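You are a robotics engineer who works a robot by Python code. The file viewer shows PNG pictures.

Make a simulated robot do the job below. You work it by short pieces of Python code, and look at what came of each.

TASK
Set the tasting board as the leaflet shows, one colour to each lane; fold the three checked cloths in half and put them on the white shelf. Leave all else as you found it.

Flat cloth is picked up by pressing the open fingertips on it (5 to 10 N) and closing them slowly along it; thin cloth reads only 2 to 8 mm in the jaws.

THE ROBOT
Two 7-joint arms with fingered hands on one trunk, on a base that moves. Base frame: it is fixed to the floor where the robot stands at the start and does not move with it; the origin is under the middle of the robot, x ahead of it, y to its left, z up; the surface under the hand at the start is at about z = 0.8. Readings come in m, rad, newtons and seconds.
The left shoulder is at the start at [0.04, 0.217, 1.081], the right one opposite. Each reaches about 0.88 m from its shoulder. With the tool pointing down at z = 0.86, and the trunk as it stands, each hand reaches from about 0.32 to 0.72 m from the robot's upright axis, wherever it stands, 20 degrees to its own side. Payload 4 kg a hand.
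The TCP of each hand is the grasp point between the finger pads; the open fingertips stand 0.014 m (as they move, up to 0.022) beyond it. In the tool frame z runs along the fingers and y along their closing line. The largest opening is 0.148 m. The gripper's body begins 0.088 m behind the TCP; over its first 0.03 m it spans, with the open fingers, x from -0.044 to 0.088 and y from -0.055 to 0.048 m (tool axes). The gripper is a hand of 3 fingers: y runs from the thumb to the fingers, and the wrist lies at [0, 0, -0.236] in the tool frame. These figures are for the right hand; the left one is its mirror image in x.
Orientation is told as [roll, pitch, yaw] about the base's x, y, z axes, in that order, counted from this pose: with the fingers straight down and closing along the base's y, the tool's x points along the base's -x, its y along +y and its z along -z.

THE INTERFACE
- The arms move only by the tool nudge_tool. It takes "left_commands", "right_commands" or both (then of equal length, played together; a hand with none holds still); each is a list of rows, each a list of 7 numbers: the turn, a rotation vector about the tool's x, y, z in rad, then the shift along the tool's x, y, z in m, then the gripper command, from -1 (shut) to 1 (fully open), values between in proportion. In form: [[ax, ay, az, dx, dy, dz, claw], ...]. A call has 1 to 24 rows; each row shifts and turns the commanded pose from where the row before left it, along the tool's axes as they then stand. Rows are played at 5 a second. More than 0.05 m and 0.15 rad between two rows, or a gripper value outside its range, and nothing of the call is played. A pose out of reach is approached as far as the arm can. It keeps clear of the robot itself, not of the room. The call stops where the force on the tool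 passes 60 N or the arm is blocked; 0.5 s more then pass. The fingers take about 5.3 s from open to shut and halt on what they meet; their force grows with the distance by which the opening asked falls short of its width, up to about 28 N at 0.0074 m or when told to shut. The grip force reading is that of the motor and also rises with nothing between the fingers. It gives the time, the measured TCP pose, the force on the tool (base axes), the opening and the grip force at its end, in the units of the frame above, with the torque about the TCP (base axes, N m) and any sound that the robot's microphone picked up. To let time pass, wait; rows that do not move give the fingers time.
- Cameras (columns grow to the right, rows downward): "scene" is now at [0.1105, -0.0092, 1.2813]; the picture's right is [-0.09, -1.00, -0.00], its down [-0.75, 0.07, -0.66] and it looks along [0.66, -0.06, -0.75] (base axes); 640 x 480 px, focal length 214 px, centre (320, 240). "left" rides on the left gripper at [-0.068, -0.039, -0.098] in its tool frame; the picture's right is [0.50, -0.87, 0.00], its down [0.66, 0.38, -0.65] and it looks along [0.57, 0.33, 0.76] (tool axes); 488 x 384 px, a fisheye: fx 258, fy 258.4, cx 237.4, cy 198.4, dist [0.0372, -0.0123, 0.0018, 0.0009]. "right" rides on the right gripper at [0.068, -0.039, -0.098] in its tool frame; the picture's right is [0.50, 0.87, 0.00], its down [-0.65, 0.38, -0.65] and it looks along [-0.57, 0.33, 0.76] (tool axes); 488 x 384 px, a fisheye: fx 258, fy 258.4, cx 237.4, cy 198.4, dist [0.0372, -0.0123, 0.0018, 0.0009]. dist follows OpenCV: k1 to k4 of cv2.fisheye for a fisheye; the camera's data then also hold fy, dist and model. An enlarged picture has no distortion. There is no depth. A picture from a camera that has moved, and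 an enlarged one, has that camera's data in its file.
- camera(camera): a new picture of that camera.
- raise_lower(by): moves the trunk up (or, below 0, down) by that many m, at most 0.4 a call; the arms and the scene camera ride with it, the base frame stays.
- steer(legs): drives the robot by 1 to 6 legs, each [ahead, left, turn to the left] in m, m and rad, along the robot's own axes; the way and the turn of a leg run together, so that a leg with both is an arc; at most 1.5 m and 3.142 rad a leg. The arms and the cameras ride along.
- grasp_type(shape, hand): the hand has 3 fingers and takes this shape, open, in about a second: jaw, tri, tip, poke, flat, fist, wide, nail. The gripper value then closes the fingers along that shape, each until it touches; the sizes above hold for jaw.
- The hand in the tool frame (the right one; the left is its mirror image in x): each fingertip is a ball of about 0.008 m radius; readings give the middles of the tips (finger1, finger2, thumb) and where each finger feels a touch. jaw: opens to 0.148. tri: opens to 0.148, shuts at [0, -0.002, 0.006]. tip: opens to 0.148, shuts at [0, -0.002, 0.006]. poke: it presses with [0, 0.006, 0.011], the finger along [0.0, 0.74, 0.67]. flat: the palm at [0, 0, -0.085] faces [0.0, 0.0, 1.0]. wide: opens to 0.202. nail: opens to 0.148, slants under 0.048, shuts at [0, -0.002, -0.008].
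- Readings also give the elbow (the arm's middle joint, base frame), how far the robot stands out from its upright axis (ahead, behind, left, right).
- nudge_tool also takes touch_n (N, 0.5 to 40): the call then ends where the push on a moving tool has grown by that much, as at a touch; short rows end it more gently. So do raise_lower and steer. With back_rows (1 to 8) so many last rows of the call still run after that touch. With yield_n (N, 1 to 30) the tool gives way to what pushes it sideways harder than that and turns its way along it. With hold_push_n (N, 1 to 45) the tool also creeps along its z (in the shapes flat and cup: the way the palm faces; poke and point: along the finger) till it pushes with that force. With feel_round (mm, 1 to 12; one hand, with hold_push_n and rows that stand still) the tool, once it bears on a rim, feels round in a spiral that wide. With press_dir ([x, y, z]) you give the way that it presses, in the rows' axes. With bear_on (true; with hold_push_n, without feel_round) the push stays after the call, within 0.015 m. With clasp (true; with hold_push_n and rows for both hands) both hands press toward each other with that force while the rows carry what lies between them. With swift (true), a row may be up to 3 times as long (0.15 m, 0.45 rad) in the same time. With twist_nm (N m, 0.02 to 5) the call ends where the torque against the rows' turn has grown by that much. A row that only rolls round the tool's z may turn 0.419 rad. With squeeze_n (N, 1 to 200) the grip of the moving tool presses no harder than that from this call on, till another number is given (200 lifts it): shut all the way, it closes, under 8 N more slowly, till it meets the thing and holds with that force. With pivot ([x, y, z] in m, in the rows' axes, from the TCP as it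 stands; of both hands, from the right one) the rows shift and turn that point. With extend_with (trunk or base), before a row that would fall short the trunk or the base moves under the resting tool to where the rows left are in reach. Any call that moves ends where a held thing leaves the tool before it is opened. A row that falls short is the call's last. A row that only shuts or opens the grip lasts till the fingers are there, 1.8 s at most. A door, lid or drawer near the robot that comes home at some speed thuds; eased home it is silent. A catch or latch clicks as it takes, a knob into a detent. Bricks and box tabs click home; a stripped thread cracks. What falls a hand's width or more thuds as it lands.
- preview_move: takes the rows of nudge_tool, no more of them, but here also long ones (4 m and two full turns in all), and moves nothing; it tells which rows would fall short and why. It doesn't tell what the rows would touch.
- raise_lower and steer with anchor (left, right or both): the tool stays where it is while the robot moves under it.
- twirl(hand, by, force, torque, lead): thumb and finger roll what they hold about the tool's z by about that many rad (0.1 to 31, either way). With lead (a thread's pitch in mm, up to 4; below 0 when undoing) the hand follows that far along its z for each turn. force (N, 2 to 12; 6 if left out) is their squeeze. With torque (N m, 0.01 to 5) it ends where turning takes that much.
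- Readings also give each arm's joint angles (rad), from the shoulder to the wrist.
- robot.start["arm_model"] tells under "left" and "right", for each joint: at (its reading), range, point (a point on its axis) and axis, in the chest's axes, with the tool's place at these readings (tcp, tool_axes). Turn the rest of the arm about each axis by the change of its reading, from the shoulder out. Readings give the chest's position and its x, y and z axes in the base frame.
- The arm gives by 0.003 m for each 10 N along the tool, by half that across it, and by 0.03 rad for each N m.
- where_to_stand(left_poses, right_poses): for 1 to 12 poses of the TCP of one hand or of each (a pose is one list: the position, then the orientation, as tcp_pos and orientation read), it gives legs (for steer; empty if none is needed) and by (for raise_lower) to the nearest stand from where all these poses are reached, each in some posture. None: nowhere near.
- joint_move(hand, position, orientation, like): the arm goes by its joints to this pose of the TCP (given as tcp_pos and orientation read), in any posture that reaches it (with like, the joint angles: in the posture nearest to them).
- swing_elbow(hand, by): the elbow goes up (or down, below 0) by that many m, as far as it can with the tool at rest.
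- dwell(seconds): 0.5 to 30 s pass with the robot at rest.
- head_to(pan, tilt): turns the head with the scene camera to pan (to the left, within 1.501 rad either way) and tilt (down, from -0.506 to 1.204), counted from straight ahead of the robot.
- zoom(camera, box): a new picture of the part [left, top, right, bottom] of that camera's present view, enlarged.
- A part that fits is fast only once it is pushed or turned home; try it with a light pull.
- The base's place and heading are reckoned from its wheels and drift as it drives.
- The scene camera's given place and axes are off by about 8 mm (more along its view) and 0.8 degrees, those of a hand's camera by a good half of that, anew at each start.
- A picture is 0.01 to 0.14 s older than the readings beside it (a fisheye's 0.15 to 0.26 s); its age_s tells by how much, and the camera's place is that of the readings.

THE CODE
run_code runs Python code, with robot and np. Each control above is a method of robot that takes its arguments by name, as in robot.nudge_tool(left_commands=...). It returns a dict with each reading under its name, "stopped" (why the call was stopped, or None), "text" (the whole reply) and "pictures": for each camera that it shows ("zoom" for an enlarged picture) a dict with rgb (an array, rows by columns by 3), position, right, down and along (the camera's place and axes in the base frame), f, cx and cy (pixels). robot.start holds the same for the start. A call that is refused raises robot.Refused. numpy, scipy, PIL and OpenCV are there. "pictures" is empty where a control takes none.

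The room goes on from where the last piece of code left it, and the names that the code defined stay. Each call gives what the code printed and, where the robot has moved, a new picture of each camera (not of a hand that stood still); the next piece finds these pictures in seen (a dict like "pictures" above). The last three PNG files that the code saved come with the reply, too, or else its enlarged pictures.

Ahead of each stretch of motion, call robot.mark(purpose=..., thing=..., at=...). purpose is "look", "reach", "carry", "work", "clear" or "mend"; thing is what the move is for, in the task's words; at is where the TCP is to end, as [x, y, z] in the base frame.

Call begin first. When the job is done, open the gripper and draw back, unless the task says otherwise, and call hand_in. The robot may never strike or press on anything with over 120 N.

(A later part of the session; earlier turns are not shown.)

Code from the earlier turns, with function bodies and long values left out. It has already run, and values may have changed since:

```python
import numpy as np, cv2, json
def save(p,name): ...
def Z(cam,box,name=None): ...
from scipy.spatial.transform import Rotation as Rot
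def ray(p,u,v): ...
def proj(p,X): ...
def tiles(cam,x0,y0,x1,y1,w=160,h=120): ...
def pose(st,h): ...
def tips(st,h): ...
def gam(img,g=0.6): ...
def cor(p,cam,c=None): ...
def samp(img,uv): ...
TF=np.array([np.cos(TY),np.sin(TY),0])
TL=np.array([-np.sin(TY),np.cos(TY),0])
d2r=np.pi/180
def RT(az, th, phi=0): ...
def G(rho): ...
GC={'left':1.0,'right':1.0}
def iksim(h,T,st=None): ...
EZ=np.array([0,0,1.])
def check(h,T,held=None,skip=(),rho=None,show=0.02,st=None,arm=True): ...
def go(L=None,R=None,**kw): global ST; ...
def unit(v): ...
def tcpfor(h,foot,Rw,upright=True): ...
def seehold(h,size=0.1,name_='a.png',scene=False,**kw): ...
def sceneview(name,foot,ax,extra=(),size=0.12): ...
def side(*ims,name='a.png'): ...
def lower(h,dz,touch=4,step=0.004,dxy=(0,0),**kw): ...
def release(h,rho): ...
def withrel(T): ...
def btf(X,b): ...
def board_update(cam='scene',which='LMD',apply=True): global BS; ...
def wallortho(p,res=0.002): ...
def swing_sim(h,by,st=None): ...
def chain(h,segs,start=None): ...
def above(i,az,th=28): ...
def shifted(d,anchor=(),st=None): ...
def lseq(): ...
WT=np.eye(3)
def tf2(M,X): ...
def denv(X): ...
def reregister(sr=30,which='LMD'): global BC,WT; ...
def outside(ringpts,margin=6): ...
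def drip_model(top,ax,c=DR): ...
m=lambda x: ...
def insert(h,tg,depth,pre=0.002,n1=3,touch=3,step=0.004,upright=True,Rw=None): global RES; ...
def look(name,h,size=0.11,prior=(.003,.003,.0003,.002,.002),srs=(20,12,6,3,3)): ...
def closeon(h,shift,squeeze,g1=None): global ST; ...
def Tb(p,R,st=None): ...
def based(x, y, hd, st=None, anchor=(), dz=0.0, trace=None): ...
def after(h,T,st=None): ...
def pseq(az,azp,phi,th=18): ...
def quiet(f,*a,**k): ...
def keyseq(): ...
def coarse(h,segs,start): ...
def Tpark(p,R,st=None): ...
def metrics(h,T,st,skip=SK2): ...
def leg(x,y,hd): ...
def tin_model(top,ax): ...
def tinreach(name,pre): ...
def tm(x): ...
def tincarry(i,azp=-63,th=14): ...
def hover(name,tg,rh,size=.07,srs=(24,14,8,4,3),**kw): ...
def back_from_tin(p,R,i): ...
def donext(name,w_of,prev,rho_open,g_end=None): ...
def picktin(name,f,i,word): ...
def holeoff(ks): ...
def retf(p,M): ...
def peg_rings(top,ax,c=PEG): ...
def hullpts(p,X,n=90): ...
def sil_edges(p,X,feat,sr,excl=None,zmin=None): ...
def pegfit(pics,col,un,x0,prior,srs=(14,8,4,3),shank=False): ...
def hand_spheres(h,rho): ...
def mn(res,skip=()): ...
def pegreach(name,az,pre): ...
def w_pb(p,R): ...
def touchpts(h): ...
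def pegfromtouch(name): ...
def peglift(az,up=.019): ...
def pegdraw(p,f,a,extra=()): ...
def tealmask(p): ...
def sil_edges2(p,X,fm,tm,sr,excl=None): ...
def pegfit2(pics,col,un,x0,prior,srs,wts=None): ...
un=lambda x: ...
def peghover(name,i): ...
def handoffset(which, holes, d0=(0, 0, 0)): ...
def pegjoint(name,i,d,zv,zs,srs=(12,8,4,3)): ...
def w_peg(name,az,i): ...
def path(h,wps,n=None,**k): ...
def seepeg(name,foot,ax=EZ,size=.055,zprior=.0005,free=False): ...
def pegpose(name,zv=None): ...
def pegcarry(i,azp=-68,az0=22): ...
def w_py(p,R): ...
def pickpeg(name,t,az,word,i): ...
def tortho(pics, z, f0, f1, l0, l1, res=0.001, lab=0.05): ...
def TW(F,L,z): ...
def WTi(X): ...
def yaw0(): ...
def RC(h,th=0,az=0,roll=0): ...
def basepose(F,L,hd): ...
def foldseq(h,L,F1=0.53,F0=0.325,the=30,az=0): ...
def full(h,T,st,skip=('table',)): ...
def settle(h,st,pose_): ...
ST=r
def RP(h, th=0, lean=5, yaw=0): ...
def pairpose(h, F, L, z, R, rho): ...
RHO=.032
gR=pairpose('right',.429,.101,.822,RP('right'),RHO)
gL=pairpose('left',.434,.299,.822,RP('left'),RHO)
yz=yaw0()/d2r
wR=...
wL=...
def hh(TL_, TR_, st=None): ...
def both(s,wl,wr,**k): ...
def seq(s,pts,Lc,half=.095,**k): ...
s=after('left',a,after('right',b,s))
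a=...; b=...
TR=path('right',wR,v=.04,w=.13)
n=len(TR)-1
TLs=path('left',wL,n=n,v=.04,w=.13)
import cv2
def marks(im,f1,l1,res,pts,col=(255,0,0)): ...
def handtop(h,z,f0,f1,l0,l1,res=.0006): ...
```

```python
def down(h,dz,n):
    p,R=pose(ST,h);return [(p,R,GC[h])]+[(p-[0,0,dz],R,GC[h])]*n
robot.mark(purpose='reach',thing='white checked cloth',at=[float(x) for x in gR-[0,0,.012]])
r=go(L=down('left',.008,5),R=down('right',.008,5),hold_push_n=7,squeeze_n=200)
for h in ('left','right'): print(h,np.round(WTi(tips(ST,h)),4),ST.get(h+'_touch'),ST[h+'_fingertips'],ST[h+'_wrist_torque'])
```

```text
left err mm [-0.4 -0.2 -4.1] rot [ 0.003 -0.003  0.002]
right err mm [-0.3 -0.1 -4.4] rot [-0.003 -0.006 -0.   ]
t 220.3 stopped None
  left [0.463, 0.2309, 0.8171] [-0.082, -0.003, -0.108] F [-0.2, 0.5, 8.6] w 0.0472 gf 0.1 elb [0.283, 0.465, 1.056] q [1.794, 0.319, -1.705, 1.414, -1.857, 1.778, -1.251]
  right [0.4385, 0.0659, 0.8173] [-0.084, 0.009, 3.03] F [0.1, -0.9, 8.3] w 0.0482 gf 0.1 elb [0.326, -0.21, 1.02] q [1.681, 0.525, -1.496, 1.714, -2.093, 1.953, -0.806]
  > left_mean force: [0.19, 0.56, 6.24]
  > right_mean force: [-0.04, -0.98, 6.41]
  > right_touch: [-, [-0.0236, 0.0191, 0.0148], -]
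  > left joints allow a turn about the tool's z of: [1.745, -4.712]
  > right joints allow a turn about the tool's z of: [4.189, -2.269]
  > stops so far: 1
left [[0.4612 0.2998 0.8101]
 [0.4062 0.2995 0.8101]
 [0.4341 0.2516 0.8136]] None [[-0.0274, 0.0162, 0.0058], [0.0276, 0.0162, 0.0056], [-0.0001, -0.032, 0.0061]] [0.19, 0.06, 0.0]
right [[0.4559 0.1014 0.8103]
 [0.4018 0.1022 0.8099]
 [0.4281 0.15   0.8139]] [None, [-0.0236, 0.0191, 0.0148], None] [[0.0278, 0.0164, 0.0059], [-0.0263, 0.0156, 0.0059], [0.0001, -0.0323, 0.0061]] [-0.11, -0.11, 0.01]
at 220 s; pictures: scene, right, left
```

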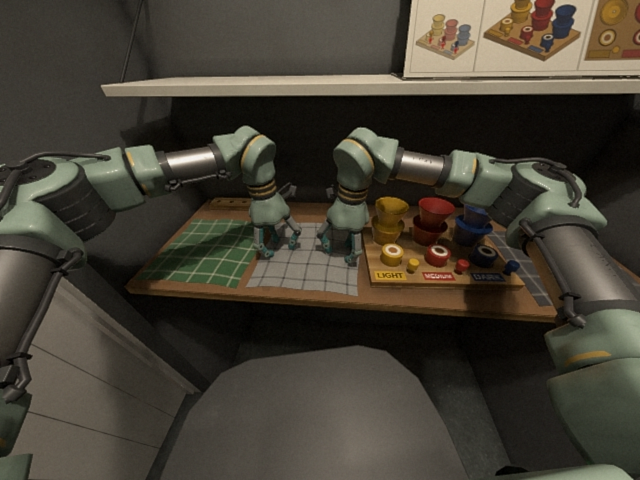

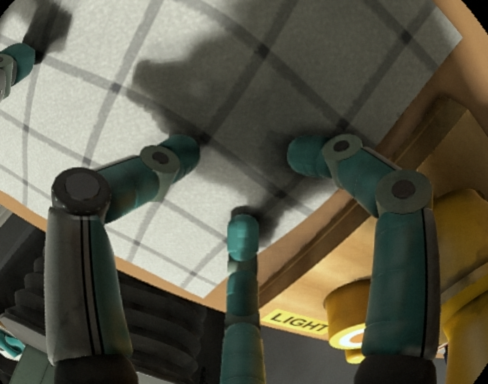

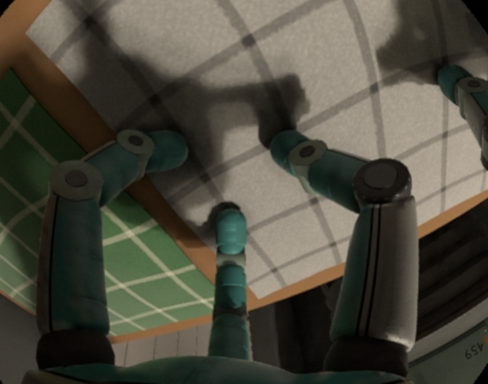

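```python
def pinchrows(h,rho0=RHO,shift=.009,n=10):
    p,R=pose(ST,h);T=[(p,R,GC[h])];o0=2*(rho0-.008)
    for i in range(1,n+1):
        o=o0+(.012-o0)*i/n;T.append((p+R@np.array([0,shift*(o0-o)/o0,0]),R,o/.074-1))
    T+=[(p+R@np.array([0,shift,0]),R,-1.0)]*3
    return T
robot.mark(purpose='reach',thing='white checked cloth',at=[float(x) for x in pinchrows('right')[-1][0]])
r=go(L=pinchrows('left'),R=pinchrows('right'),hold_push_n=7)
for h in ('left','right'): print(h,np.round(WTi(tips(ST,h)),4),ST.get(h+'_touch'),ST[h+'_fingertips'],ST[h+'_wrist_torque'])
Z('scene',[235,195,385,307],'z.png')
```

```text
left err mm [-0.4 -2.8 -5. ] rot [-0.009 -0.001 -0.004]
right err mm [-0.3  0.8 -1.9] rot [0.011 0.005 0.   ]
t 225.5 stopped None
  left [0.4636, 0.237, 0.8114] [-0.091, -0.005, -0.112] F [0.6, -5.5, 7.0] w 0.0133 gf 27.5 elb [0.281, 0.472, 1.051] q [1.782, 0.34, -1.705, 1.424, -1.857, 1.761, -1.257]
  right [0.4372, 0.0578, 0.8146] [-0.094, 0.003, 3.03] F [-1.5, -0.2, 13.7] w 0.0072 gf 0.1 elb [0.323, -0.219, 1.016] q [1.67, 0.55, -1.492, 1.728, -2.087, 1.943, -0.812]
  > left_mean force: [0.59, -5.33, 7.3]
  > right_mean force: [0.19, 2.43, 9.91]
  > left joints allow a turn about the tool's z of: [1.745, -4.712]
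  > right joints allow a turn about the tool's z of: [4.189, -2.269]
  > stops so far: 1
left [[0.4389 0.2901 0.8099]
 [0.4291 0.2912 0.8104]
 [0.4334 0.2807 0.8104]] None [[-0.0052, 0.0001, 0.0015], [0.0046, 0.0012, 0.0009], [0.0003, -0.0093, 0.0019]] [-0.09, -0.01, 0.01]
right [[0.4351 0.1101 0.8106]
 [0.4239 0.1095 0.8093]
 [0.428  0.1257 0.8098]] None [[0.0074, -0.0006, 0.0041], [-0.0038, 0.0001, 0.0053], [0.0003, -0.0161, 0.0063]] [0.07, -0.15, -0.01]
at 226 s; pictures: scene, right, left, z.png
```

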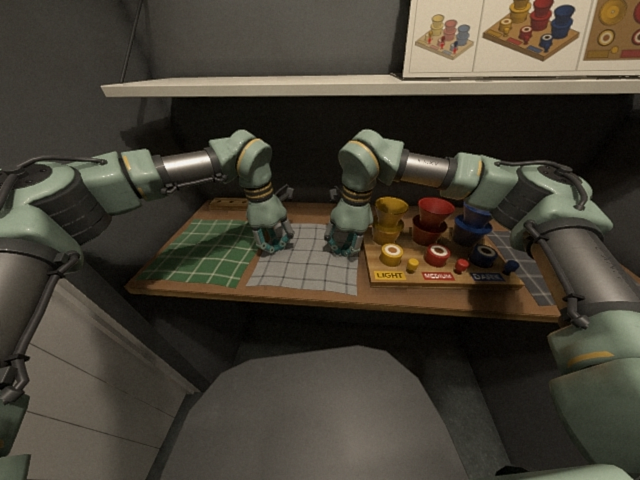

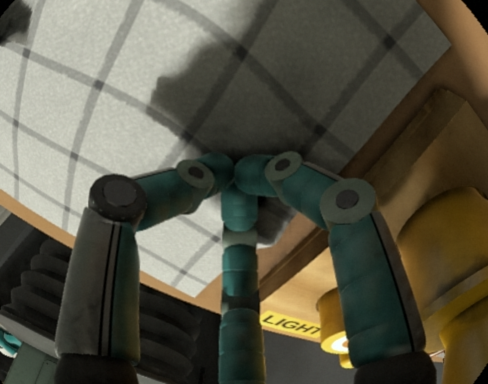

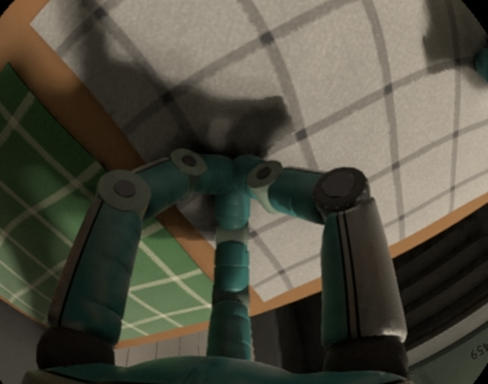

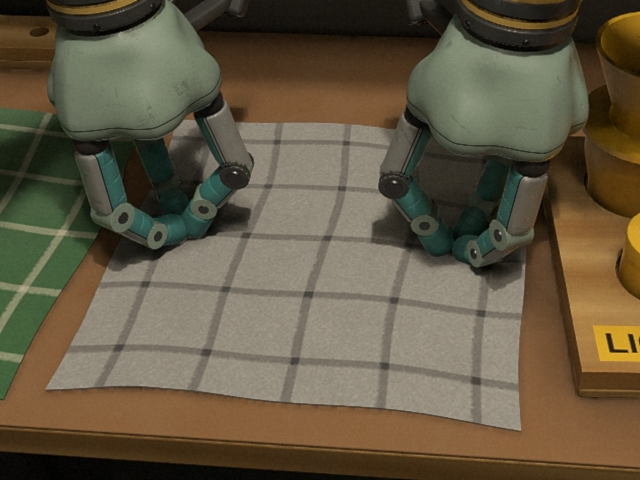

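```python
a=Z('right',[170,120,330,280]);b=Z('left',[150,110,310,270])
side(gam(b['rgb']),gam(a['rgb']),name='a.png')
c=Z('scene',[245,220,305,265]);d=Z('scene',[315,222,375,267])
side(gam(c['rgb']),gam(d['rgb']),name='b.png')
ps=[cor(p,'scene') for p in tiles('scene',230,210,380,305,w=110,h=82)]
save(tortho(ps,0.802,0.27,0.60,0.03,0.38,res=0.0005),'o.png')
print(ST['text'])
```

```text
t: 225.5
left_tcp_pos: [0.4636, 0.237, 0.8114]
left_orientation: [-0.091, -0.005, -0.112]
left_contact_force: [0.6, -5.5, 7.0]
left_mean force: [0.59, -5.33, 7.3]
left_wrist_torque: [-0.09, -0.01, 0.01]
left_width: 0.0133
left_gripper_force: 27.5
left_shape: jaw
left_fingertips: [[-0.0052, 0.0001, 0.0015], [0.0046, 0.0012, 0.0009], [0.0003, -0.0093, 0.0019]]
left_joint angles: [1.782, 0.34, -1.705, 1.424, -1.857, 1.761, -1.257]
left_elbow: [0.281, 0.472, 1.051]
right_tcp_pos: [0.4372, 0.0578, 0.8146]
right_orientation: [-0.094, 0.003, 3.03]
right_contact_force: [-1.5, -0.2, 13.7]
right_mean force: [0.19, 2.43, 9.91]
right_wrist_torque: [0.07, -0.15, -0.01]
right_width: 0.0072
right_gripper_force: 0.1
right_shape: jaw
right_fingertips: [[0.0074, -0.0006, 0.0041], [-0.0038, 0.0001, 0.0053], [0.0003, -0.0161, 0.0063]]
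right_joint angles: [1.67, 0.55, -1.492, 1.728, -2.087, 1.943, -0.812]
right_elbow: [0.323, -0.219, 1.016]
left joints allow a turn about the tool's z of: [1.745, -4.712]
right joints allow a turn about the tool's z of: [4.189, -2.269]
trunk travel left (down, up): [-0.151, 0.354]
robot x, y, heading: [-0.0825, 0.1229, 0.096]
stands out: [0.63, 0.28, 0.38, 0.45]
chest position: [-0.073, 0.1272, 0.9806]
chest axes: [[0.9958, 0.0919, -0.0029], [-0.0919, 0.9958, 0.0008], [0.003, -0.0005, 1.0]]
head pan, tilt: [-0.12, 0.7]
stops so far: 1
at 226 s; pictures: a.png, b.png, o.png
```

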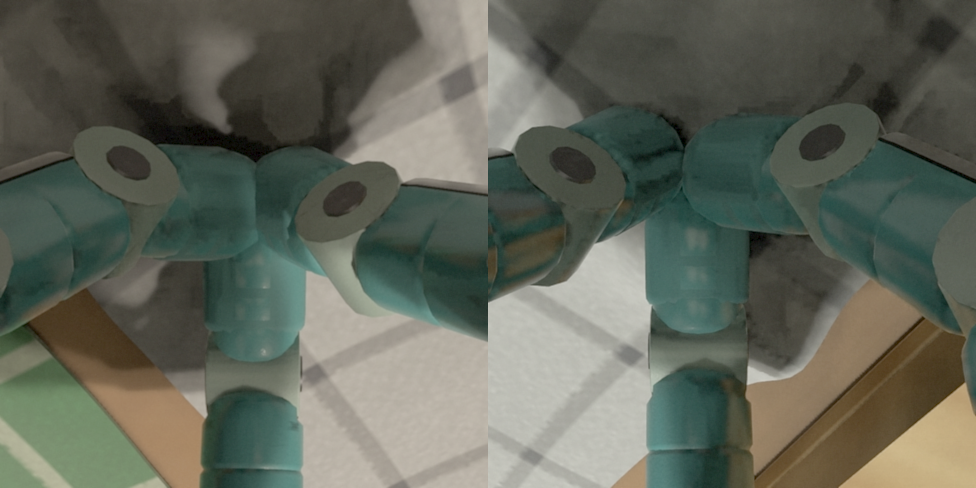

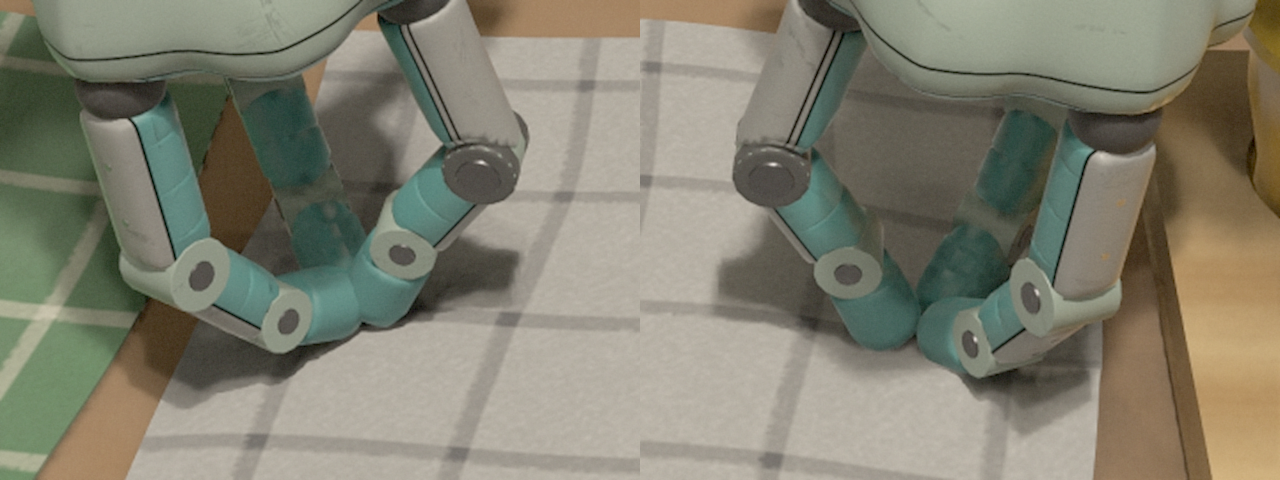

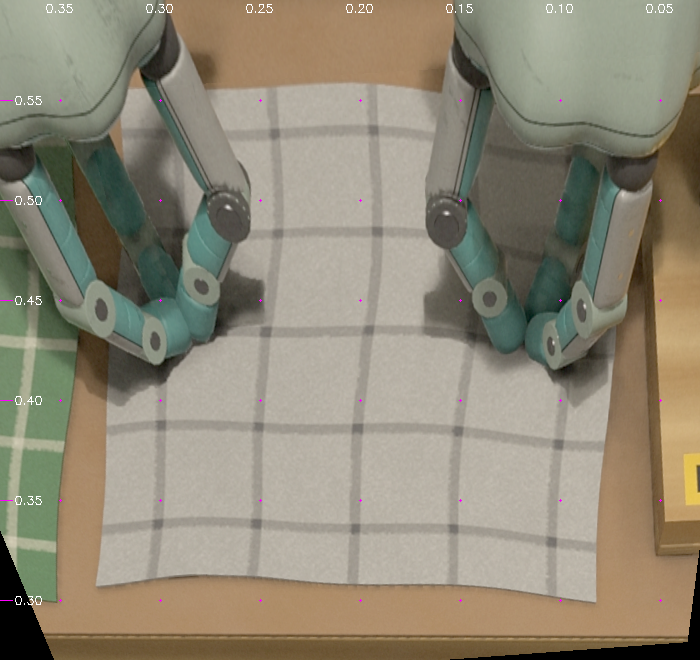

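```python
def up(h,d,n,g=-1.0):
    p,R=pose(ST,h);u=np.cumsum(np.minimum(np.arange(1,n+1),3.));u/=u[-1];return [(p,R,GC[h])]+[(p+np.array(d)*x,R,g) for x in u]
robot.mark(purpose='work',thing='white checked cloth',at=[float(x) for x in pose(ST,'right')[0]+[0,0,.03]])
r=go(L=up('left',[0,-.003,.032],6),R=up('right',[0,.003,.032],6))
for h in ('left','right'): print(h,np.round(WTi(tips(ST,h)),4),ST.get(h+'_touch'),ST[h+'_fingertips'],ST[h+'_wrist_torque'])
Z('scene',[235,195,385,307],'z.png')
```

```text
left err mm [ -0.1   4.5 -31.9] rot [0.    0.003 0.002]
right err mm [  1.   -2.5 -28.2] rot [-0.001  0.001  0.002]
t 226.6 stopped stopped in row 2 (right hand): the held thing left the tool; the commanded pose is now the measured one
  left [0.4635, 0.2385, 0.8115] [-0.091, -0.002, -0.11] F [-0.2, -1.0, 1.3] w 0.0133 gf 27.9 elb [0.281, 0.473, 1.052] q [1.785, 0.34, -1.707, 1.426, -1.855, 1.766, -1.257]
  right [0.4382, 0.0583, 0.8184] [-0.093, 0.002, 3.032] F [-0.2, 1.0, 3.8] w 0.0 gf 0.1 elb [0.323, -0.219, 1.02] q [1.681, 0.55, -1.492, 1.726, -2.08, 1.95, -0.817]
  > left joints allow a turn about the tool's z of: [1.745, -4.712]
  > right joints allow a turn about the tool's z of: [4.189, -2.269]
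  > stops so far: 1
  > stopped in row 2 (right hand): the held thing left the tool; the commanded pose is now the measured one
left [[0.4391 0.2924 0.8105]
 [0.4289 0.2927 0.8105]
 [0.4334 0.2834 0.8105]] None [[-0.0056, 0.0009, 0.0009], [0.0046, 0.0012, 0.0009], [0.0001, -0.0081, 0.0017]] [0.0, -0.02, -0.01]
right [[0.4343 0.1099 0.8104]
 [0.4211 0.1105 0.8103]
 [0.4287 0.1223 0.8129]] None [[0.0057, 0.0005, 0.008], [-0.0075, -0.0001, 0.0081], [0.0001, -0.0121, 0.0067]] [0.1, -0.03, -0.01]
at 227 s; pictures: scene, right, z.png
```

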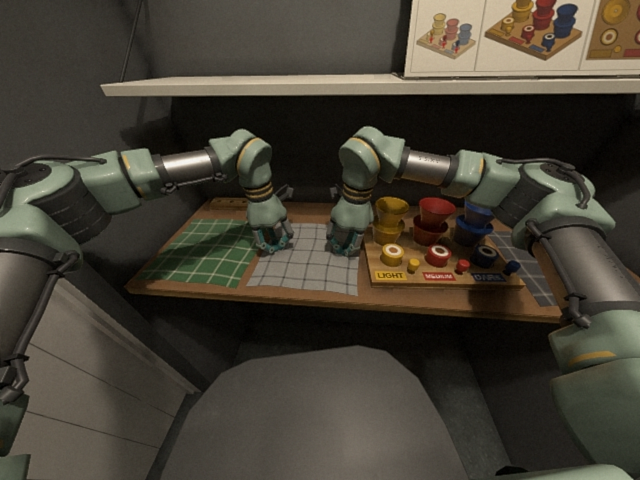

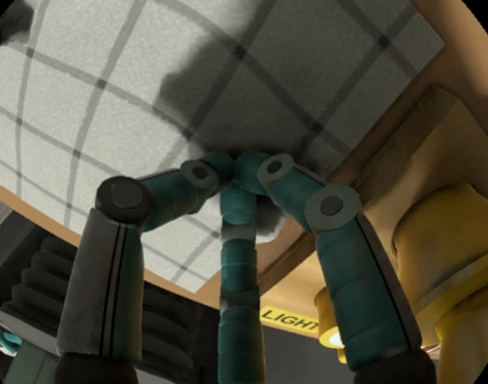

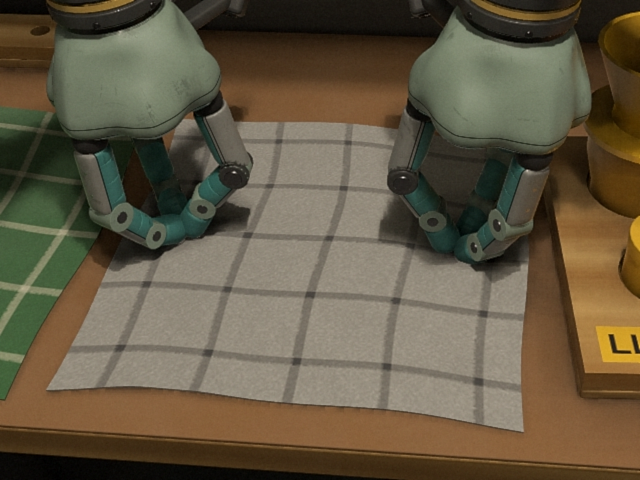

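```python
r=go(L=up('left',[0,-.002,.022],5),R=up('right',[0,.002,.018],5))
for h in ('left','right'): print(h,np.round(WTi(tips(ST,h)),4),ST.get(h+'_touch'),ST[h+'_fingertips'],ST[h+'_wrist_torque'])
Z('scene',[235,195,385,307],'z.png')
```

```text
left err mm [  0.6   0.4 -11.1] rot [ 0.002 -0.    -0.002]
right err mm [  0.   -2.1 -10.2] rot [-0.002  0.    -0.   ]
t 227.6 stopped stopped in row 4 (left hand): the held thing left the tool; the commanded pose is now the measured one
  left [0.4641, 0.2369, 0.8224] [-0.089, -0.002, -0.112] F [0.0, 0.1, -0.3] w 0.004 gf 0.1 elb [0.28, 0.471, 1.06] q [1.805, 0.335, -1.705, 1.417, -1.847, 1.784, -1.267]
  right [0.4382, 0.0582, 0.8262] [-0.091, 0.002, 3.032] F [-0.7, -0.2, -0.6] w 0.0 gf 25.5 elb [0.322, -0.218, 1.025] q [1.698, 0.546, -1.492, 1.719, -2.072, 1.962, -0.824]
  > left joints allow a turn about the tool's z of: [1.745, -4.712]
  > right joints allow a turn about the tool's z of: [4.363, -2.269]
  > stops so far: 1
  > stopped in row 4 (left hand): the held thing left the tool; the commanded pose is now the measured one
left [[0.4415 0.2926 0.8156]
 [0.4262 0.2935 0.816 ]
 [0.4347 0.2787 0.8177]] None [[-0.0073, 0.0031, 0.0066], [0.008, 0.004, 0.0061], [-0.0004, -0.0109, 0.0057]] [-0.03, 0.0, -0.01]
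right [[0.4338 0.1071 0.8186]
 [0.4229 0.1067 0.818 ]
 [0.4278 0.1154 0.8198]] None [[0.0051, 0.0032, 0.0074], [-0.0058, 0.0036, 0.0079], [-0.0008, -0.0052, 0.0069]] [0.02, -0.12, -0.01]
at 228 s; pictures: scene, right, left, z.png
```

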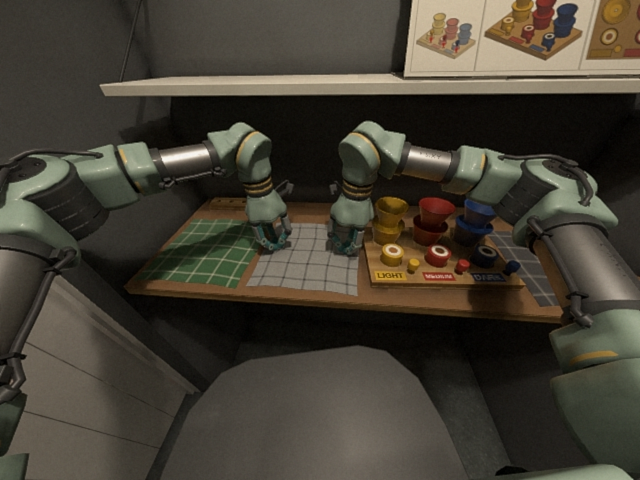

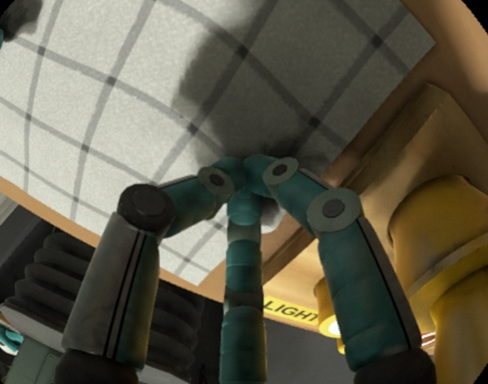

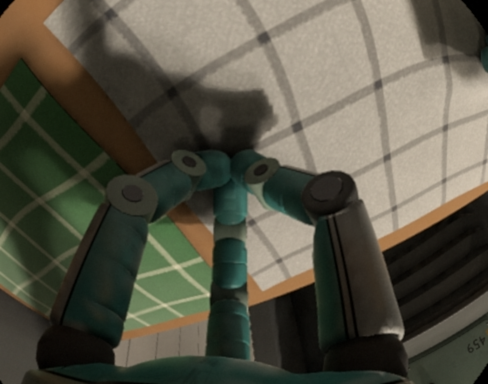

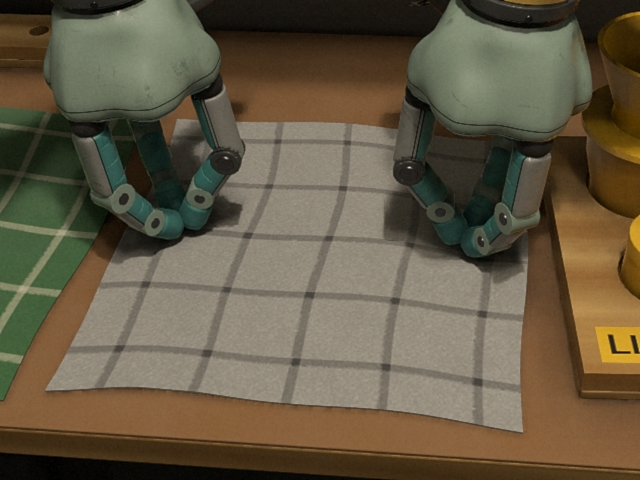

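```python
a=Z('right',[180,130,330,280]);b=Z('left',[150,120,300,270])
side(gam(b['rgb']),gam(a['rgb']),name='a.png')
c=Z('scene',[245,220,305,265]);d=Z('scene',[315,222,375,267])
side(gam(c['rgb']),gam(d['rgb']),name='b.png')
side(handtop('left',.802,.28,.58,.17,.38),handtop('right',.802,.28,.58,.03,.24),name='o.png')
```

```text
at 228 s; pictures: a.png, b.png, o.png
```

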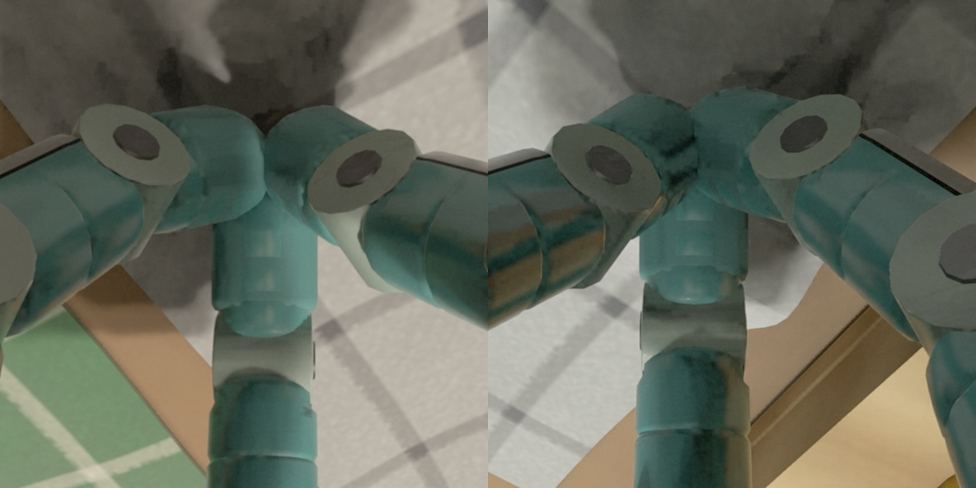

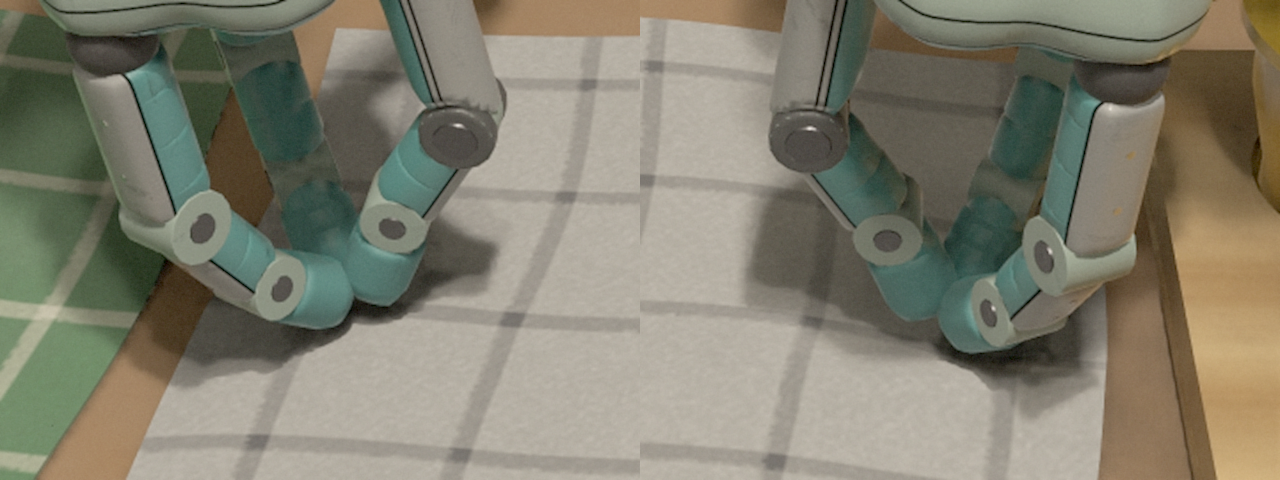

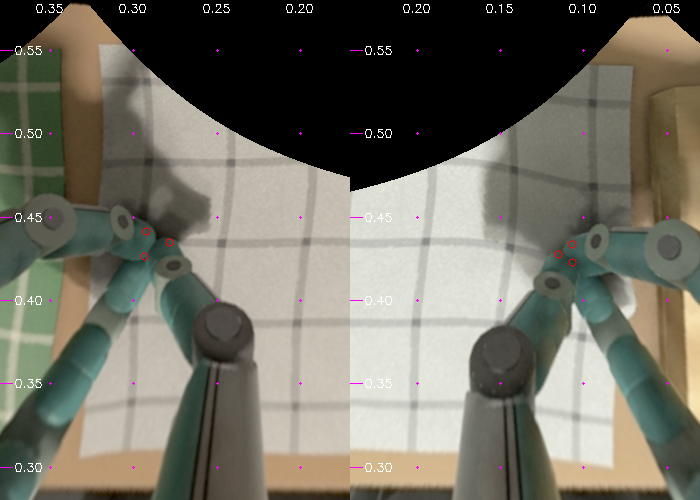

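```python
ps=[cor(p,'scene') for p in tiles('scene',235,270,375,305,w=80,h=35)] if False else [cor(Z('scene',[x,255,x+80,315]),'scene') for x in (135,185,235,290)]
res=.0004
fs=np.arange(.33,.29,-res/2);ls=np.arange(.6,.07,-res)
Ff,Ll=np.meshgrid(fs,ls,indexing='ij');P=tf2(WT,(Ff[...,None]*TF+Ll[...,None]*TL+.802*EZ).reshape(-1,3));out=np.zeros((len(P),3))
for p in ps:
    uv=proj(p,P);H,W=p['rgb'].shape[:2];ok=(uv[:,0]>=0)&(uv[:,0]<W-1)&(uv[:,1]>=0)&(uv[:,1]<H-1);out[ok]=samp(p['rgb'],uv[ok])
out=out.reshape(len(fs),len(ls),3)
save(gam(out.astype(np.uint8)),'o.png')
a=Z('right',[235,165,315,245]);b=Z('right',[290,20,450,180])
side(gam(a['rgb']),gam(b['rgb']),name='a.png')
```

```text
at 228 s; pictures: o.png, a.png
```

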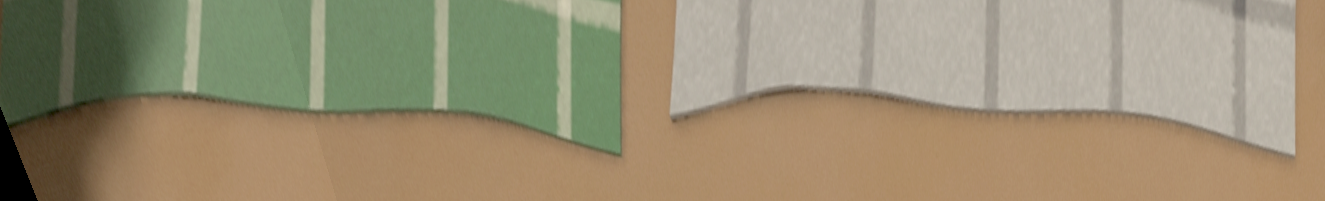

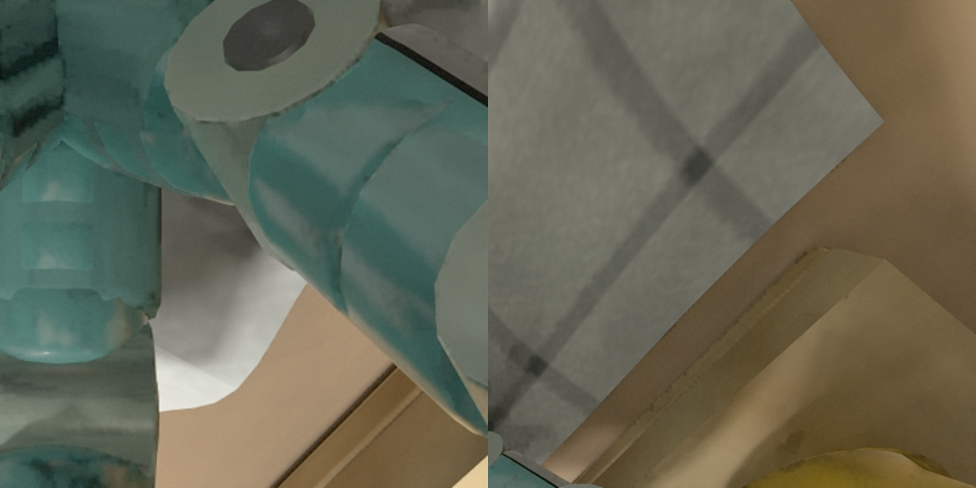

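```python
ac=cor(a,'right')
for uv in [(305,285),(272,338),(240,390),(215,404),(160,411)]:
    o,d=ray(ac,*uv);o_=WTi(o);d_=WTi(o+d)-o_
    print(uv,[np.round(o_+d_*(Lx-o_[1])/d_[1],4).tolist() for Lx in (.070,.073,.076)], np.round(o_+d_*(.802-o_[2])/d_[2],4))
c=Z('right',[170,150,330,310]);save(gam(c['rgb']),'a.png')
ps=[cor(p,'scene') for p in tiles('scene',230,210,380,305,w=110,h=82)]
save(tortho(ps,0.802,0.27,0.60,0.03,0.38,res=0.0005),'o.png')
```

```text
(305, 285) [[0.4117, 0.07, 0.8002], [0.4152, 0.073, 0.8054], [0.4186, 0.076, 0.8106]] [0.4129 0.0711 0.802 ]
(272, 338) [[0.4056, 0.07, 0.803], [0.4093, 0.073, 0.8081], [0.4131, 0.076, 0.8132]] [0.4049 0.0694 0.802 ]
(240, 390) [[0.3996, 0.07, 0.8059], [0.4036, 0.073, 0.8109], [0.4076, 0.076, 0.8158]] [0.3965 0.0677 0.802 ]
(215, 404) [[0.395, 0.07, 0.8043], [0.3992, 0.073, 0.8093], [0.4033, 0.076, 0.8143]] [0.3931 0.0686 0.802 ]
(160, 411) [[0.3839, 0.07, 0.7965], [0.3886, 0.073, 0.8019], [0.3932, 0.076, 0.8073]] [0.3887 0.073  0.802 ]
at 228 s; pictures: a.png, o.png
```

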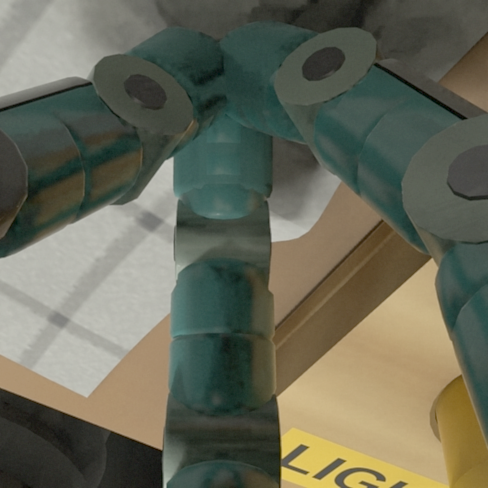

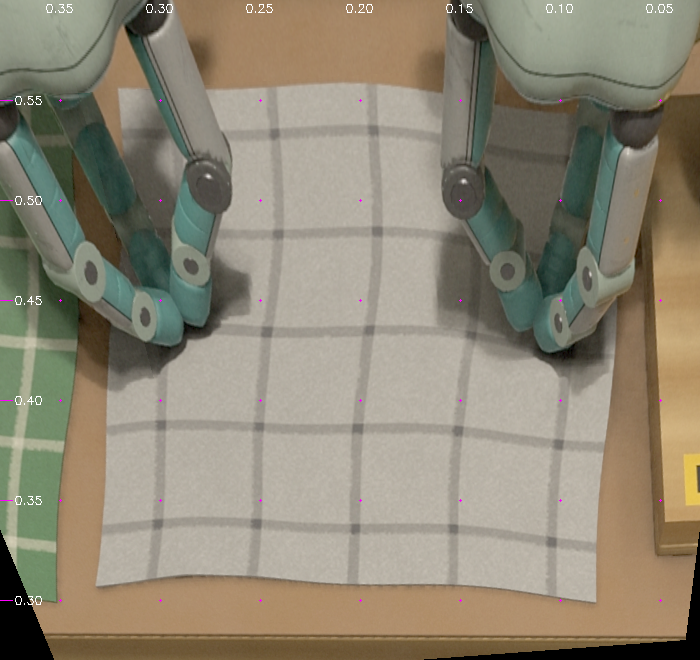

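```python
def RY(phi,th=0,side_=0):
    # table axes: th = wrist leans toward the robot, side_ = wrist leans to the right
    Y=Rot.from_euler('z',yaw0()).as_matrix()
    return Y@Rot.from_euler('y',-th*d2r).as_matrix()@Rot.from_euler('x',side_*d2r).as_matrix()@RT(0,0,phi)
DIRS=[np.array([.866,.5,0]),np.array([-.866,.5,0]),np.array([0,-1.,0])]
def third(R,az):
    # tool direction of the finger that points to azimuth az (deg, table axes)
    w=Rot.from_euler('z',yaw0()+az*d2r).apply([1,0,0]);return max(DIRS,key=lambda d:(R@d)@w)
def pp(F,L,z,R,rho,d3): return TW(F,L,z)-R@(-.5*rho*d3+[0,0,.006])
RHO=.06
for far,phf,phn in (('right',120,-60),('left',-120,60)):
    near='left' if far=='right' else 'right'
    Rf=RY(phf,5);Rn=RY(phn,-4);df=third(Rf,0);dn=third(Rn,180)
    gf=pp(.538,.198,.820,Rf,RHO,df);gn=pp(.324,.204,.820,Rn,RHO,dn)
    m=-1 if far=='right' else 1
    Tf=path(far,[(TW(.50,.2+m*.075,.838),RY((phf-m*90)/2,5),G(.025)),(TW(.555,.2+m*.02,.836),Rf,G(.05)),(gf,Rf,G(RHO))],v=.03);n=len(Tf)-1
    Tn=path(near,[(TW(.36,.2-m*.075,.845),RY((phn+m*90)/2,0),G(.025)),(TW(.305,.2-m*.02,.84),Rn,G(.05)),(gn,Rn,G(RHO))],n=n,v=.03)
    print(far,'far',n,np.round(WTi(gf),3),np.round(WTi(gn),3));check(far,Tf,show=.035);check(near,Tn,show=.035)
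    print(metrics(far,Tf,ST));print(metrics(near,Tn,ST));print(hh(*((Tn,Tf) if far=='right' else (Tf,Tn))))
```

```text
right far 23 [0.567 0.198 0.829] [0.294 0.204 0.828]
right 23 rows {'shelf': (0.0189, 'wrist', 8), 'table': (0.0103, 'f1', 0), 'board': (0.0259, 'f0', 0), 'cy': (0.0307, 'f0', 0), 'dy': (0.0234, 'f0', 0)}
  q end [ 1.7585  0.0488 -1.7108  0.7332 -2.0289  1.9052 -1.8267] elbow [ 0.3461 -0.039   1.0424] ikerr 0.0 q5-7 max [2.092  1.9634 1.8267]
left 23 rows {'shelf': (0.0388, 'wrist', 1), 'table': (0.0066, 'f1', 0)}
  q end [ 1.8032  0.2524 -1.5743  1.881  -1.8839  1.9038 -0.2388] elbow [0.2925 0.4419 1.0606] ikerr 0.0 q5-7 max [1.887  1.921  1.2738]
margins [1.18 0.45 0.85 0.7  0.77 0.9  1.18] q4 0.73-1.72 err 0.000 shelf 0.029 lwall 0.405 rwall 0.336
margins [1.09 0.65 0.86 0.63 0.98 0.94 1.73] q4 1.41-1.88 err 0.000 shelf 0.059 lwall 0.052 rwall 0.781
(0.061, 'f2', 'f2', 3)
left far 23 [0.567 0.198 0.829] [0.294 0.204 0.828]
left 23 rows {'shelf': (0.013, 'fore', 22), 'table': (0.0066, 'f1', 0)}
  q end [ 1.9362 -0.2462 -2.2222  0.6194 -1.1416  1.5228 -2.0517] elbow [0.2891 0.2665 1.0852] ikerr 0.2369 q5-7 max [1.8661 2.3025 3.002 ]
right 23 rows {'shelf': (0.0373, 'wrist', 0), 'table': (0.0103, 'f1', 0), 'board': (0.0259, 'f0', 0), 'cy': (0.0307, 'f0', 1), 'dy': (0.0234, 'f0', 0)}
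  q end [ 1.6358  0.2372 -1.3678  1.8823 -2.126   2.1575  0.0824] elbow [ 0.3526 -0.1079  1.0079] ikerr 0.0 q5-7 max [2.126  2.1726 0.8271]
margins [1.03 0.   0.25 0.   1.   0.56 0.  ] q4 0.03-1.41 err 0.237 shelf 0.013 lwall 0.059 rwall 0.739
margins [1.23 0.64 1.07 0.59 0.74 0.69 2.17] q4 1.72-1.93 err 0.000 shelf 0.054 lwall 0.409 rwall 0.336
(-0.059, 'fore', 'wrist', 22)
at 228 s; pictures: none, as the robot has not moved
```

```python
far,near='right','left';Rf=RY(120,5);Rn=RY(-60,-4);df=third(Rf,0);dn=third(Rn,180)
gf=pp(.538,.198,.820,Rf,RHO,df);gn=pp(.324,.204,.820,Rn,RHO,dn)
Tf=path(far,[(TW(.46,.125,.838),RY(100,4),G(.02)),(TW(.55,.18,.836),Rf,G(.048)),(gf,Rf,G(RHO))],v=.03,gs=.075);n=len(Tf)-1
Tn=path(near,[(TW(.40,.275,.84),RY(-80,0),G(.02)),(TW(.315,.225,.84),Rn,G(.048)),(gn,Rn,G(RHO))],n=n,v=.03,gs=.075)
check(far,Tf,show=.035);check(near,Tn,show=.035);print(hh(Tn,Tf))
s=after(near,Tn,after(far,Tf))
def carry(s,pts,far,span=.214,phf=120,phn=-60,**k):
    # pts: (F,L,z of the middle, turn of the fold line in deg, tilt far, tilt near)
    near='left' if far=='right' else 'right';W={far:[],near:[]}
    for F,L,z,a,tf,tn in pts:
        u=np.array([np.cos(a*d2r),np.sin(a*d2r)])*(span+.008)/2
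        W[far].append((TW(F+u[0],L+u[1],z),RY(phf+a,tf)));W[near].append((TW(F-u[0],L-u[1],z),RY(phn+a,tn)))
    return both(s,W['left'],W['right'],**k)
s=settle(far,s,(pp(.538,.198,.81,Rf,.008,df),Rf));s=settle(near,s,(pp(.324,.204,.81,Rn,.008,dn),Rn))
a,b=carry(s,[(.425,.20,.85,0,14,2),(.40,.205,.90,-8,28,8),(.375,.22,.955,-35,33,18),(.365,.25,.975,-90,33,33)],far)
print(len(a)-1,'L',full('left',a,s),'\nR',full('right',b,s),hh(a,b,s));print(metrics('left',a,s));print(metrics('right',b,s))
s=after('left',a,after('right',b,s))
for dz in (.25,.3):
    s3=based(*s['robot x, y, heading'],st=s,dz=dz)
    a,b=carry(s3,[(.45,.26,1.31,-90,40,40),(.65,.27,1.30,-90,45,45),(.62,.27,1.23,-90,45,45),(.54,.27,1.19,-90,45,45)],far)
    print(dz,'L',metrics('left',a,s3),'\n        R',metrics('right',b,s3),hh(a,b,s3))
```

```text
right 21 rows {'shelf': (0.0188, 'wrist', 8), 'table': (0.0103, 'f1', 0), 'board': (0.0259, 'f0', 0), 'cy': (0.0307, 'f0', 0), 'dy': (0.0234, 'f0', 0)}
  q end [ 1.7592  0.0487 -1.7129  0.7332 -2.0262  1.9039 -1.8262] elbow [ 0.3461 -0.039   1.0426] ikerr 0.0 q5-7 max [2.097  1.9814 1.8262]
left 21 rows {'shelf': (0.0349, 'wrist', 3), 'table': (0.0066, 'f1', 0)}
  q end [ 1.8017  0.2524 -1.5725  1.881  -1.886   1.9062 -0.2395] elbow [0.2927 0.4419 1.0601] ikerr 0.0 q5-7 max [1.886  1.9235 1.2738]
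(0.027, 'cam', 'f2', 9)
20 L j4 0.33 q4 1.78-2.18 err 0.000 [(0.0685, 'lwall', 'elbow'), (0.0977, 'board', 'f2'), (0.1033, 'shelf', 'wrist')] 
R j5 0.34 q4 0.97-2.10 err 0.000 [(0.0005, 'shelf', 'wrist'), (0.0711, 'dy', 'fore'), (0.0722, 'leaflet', 'fore')] (0.02, 'cam', 'neck', 6)
margins [0.75 0.63 0.88 0.33 0.82 0.94 1.09] q4 1.78-2.18 err 0.000 shelf 0.121 lwall 0.068 rwall 0.777
margins [0.96 0.53 0.87 0.41 0.34 0.43 1.35] q4 0.97-2.10 err 0.000 shelf 0.016 lwall 0.409 rwall 0.386
0.25 L margins [0.71 0.59 0.82 0.42 0.61 1.21 0.38] q4 0.72-2.09 err 0.000 shelf 0.173 lwall 0.046 rwall 0.928 
        R margins [0.85 0.6  1.06 0.41 0.07 0.43 2.57] q4 1.01-2.10 err 0.000 shelf 0.117 lwall 0.447 rwall 0.389 (0.078, 'cam', 'palm', 0)
0.3 L margins [0.77 0.66 0.8  0.42 0.51 1.22 0.54] q4 0.90-2.09 err 0.000 shelf 0.176 lwall 0.038 rwall 0.932 
        R margins [0.94 0.65 1.03 0.41 0.   0.43 2.57] q4 1.15-2.10 err 0.000 shelf 0.128 lwall 0.449 rwall 0.389 (0.078, 'cam', 'palm', 0)
at 228 s; pictures: none, as the robot has not moved
```

```python
robot.mark(purpose='mend',thing='white checked cloth',at=[float(x) for x in gf-[0,0,.01]])
r=go(L=Tn,R=Tf)
for h in ('left','right'): print(h,np.round(WTi(tips(ST,h)),4))
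if not r['stopped']:
    r=go(L=down('left',.007,5),R=down('right',.007,5),hold_push_n=6)
    for h in ('left','right'): print(h,np.round(WTi(tips(ST,h)),4),ST.get(h+'_touch'),ST[h+'_fingertips'],ST[h+'_wrist_torque'])
side(handtop('left',.802,.25,.60,.05,.35),handtop('right',.802,.25,.60,.05,.35),name='o.png')
```

```text
left err mm [0.1 0.1 0. ] rot [-0.003  0.002  0.   ]
right err mm [-0.2  0.3  0.1] rot [-0.003 -0.001 -0.004]
t 233.3 stopped None
  left [0.3157, 0.1672, 0.8281] [0.033, 0.063, 0.412] F [0.4, 0.1, -0.2] w 0.1015 gf 0.1 elb [0.288, 0.442, 1.066] q [1.808, 0.253, -1.581, 1.885, -1.878, 1.89, -0.232]
  right [0.5858, 0.1307, 0.8287] [0.047, 0.075, -2.733] F [-0.4, -0.1, -0.4] w 0.1022 gf 0.0 elb [0.341, -0.04, 1.048] q [1.768, 0.051, -1.733, 0.744, -2.007, 1.892, -1.81]
  > left joints allow a turn about the tool's z of: [2.793, -3.84]
  > right joints allow a turn about the tool's z of: [5.061, -1.222]
  > stops so far: 1
left [[0.3243 0.2566 0.8202]
 [0.2341 0.204  0.8263]
 [0.3245 0.1519 0.8201]]
right [[0.6274 0.198  0.8282]
 [0.5371 0.1465 0.8202]
 [0.5375 0.25   0.82  ]]
left err mm [-1.1  0.2 -4.1] rot [ 0.007 -0.007  0.002]
right err mm [ 0.5  0.  -2.9] rot [0.002 0.004 0.005]
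t 234.6 stopped None
  left [0.3146, 0.1674, 0.817] [0.037, 0.054, 0.414] F [0.0, -0.4, 6.1] w 0.1012 gf 0.1 elb [0.289, 0.441, 1.059] q [1.791, 0.251, -1.595, 1.897, -1.899, 1.874, -0.211]
  right [0.5863, 0.1307, 0.8188] [0.044, 0.072, -2.728] F [0.4, -0.3, 7.7] w 0.1037 gf 0.0 elb [0.342, -0.038, 1.0411] q [1.749, 0.047, -1.733, 0.731, -2.005, 1.876, -1.815]
  > left_mean force: [0.16, -0.63, 4.31]
  > right_mean force: [0.36, 0.23, 5.08]
  > left joints allow a turn about the tool's z of: [2.793, -3.84]
  > right joints allow a turn about the tool's z of: [5.061, -1.222]
  > stops so far: 1
left [[0.3232 0.2568 0.8097]
 [0.233  0.204  0.8148]
 [0.3235 0.1521 0.8088]] None [[-0.0524, 0.0304, 0.0056], [0.0522, 0.0301, 0.0061], [-0.0002, -0.0603, 0.006]] [0.18, -0.16, 0.01]
right [[0.6279 0.1984 0.8181]
 [0.5379 0.1464 0.8104]
 [0.5377 0.2499 0.8103]] None [[0.052, 0.03, 0.0058], [-0.0523, 0.0297, 0.006], [-0.0005, -0.06, 0.0059]] [-0.09, 0.13, -0.01]
at 235 s; pictures: scene, right, left, o.png
```

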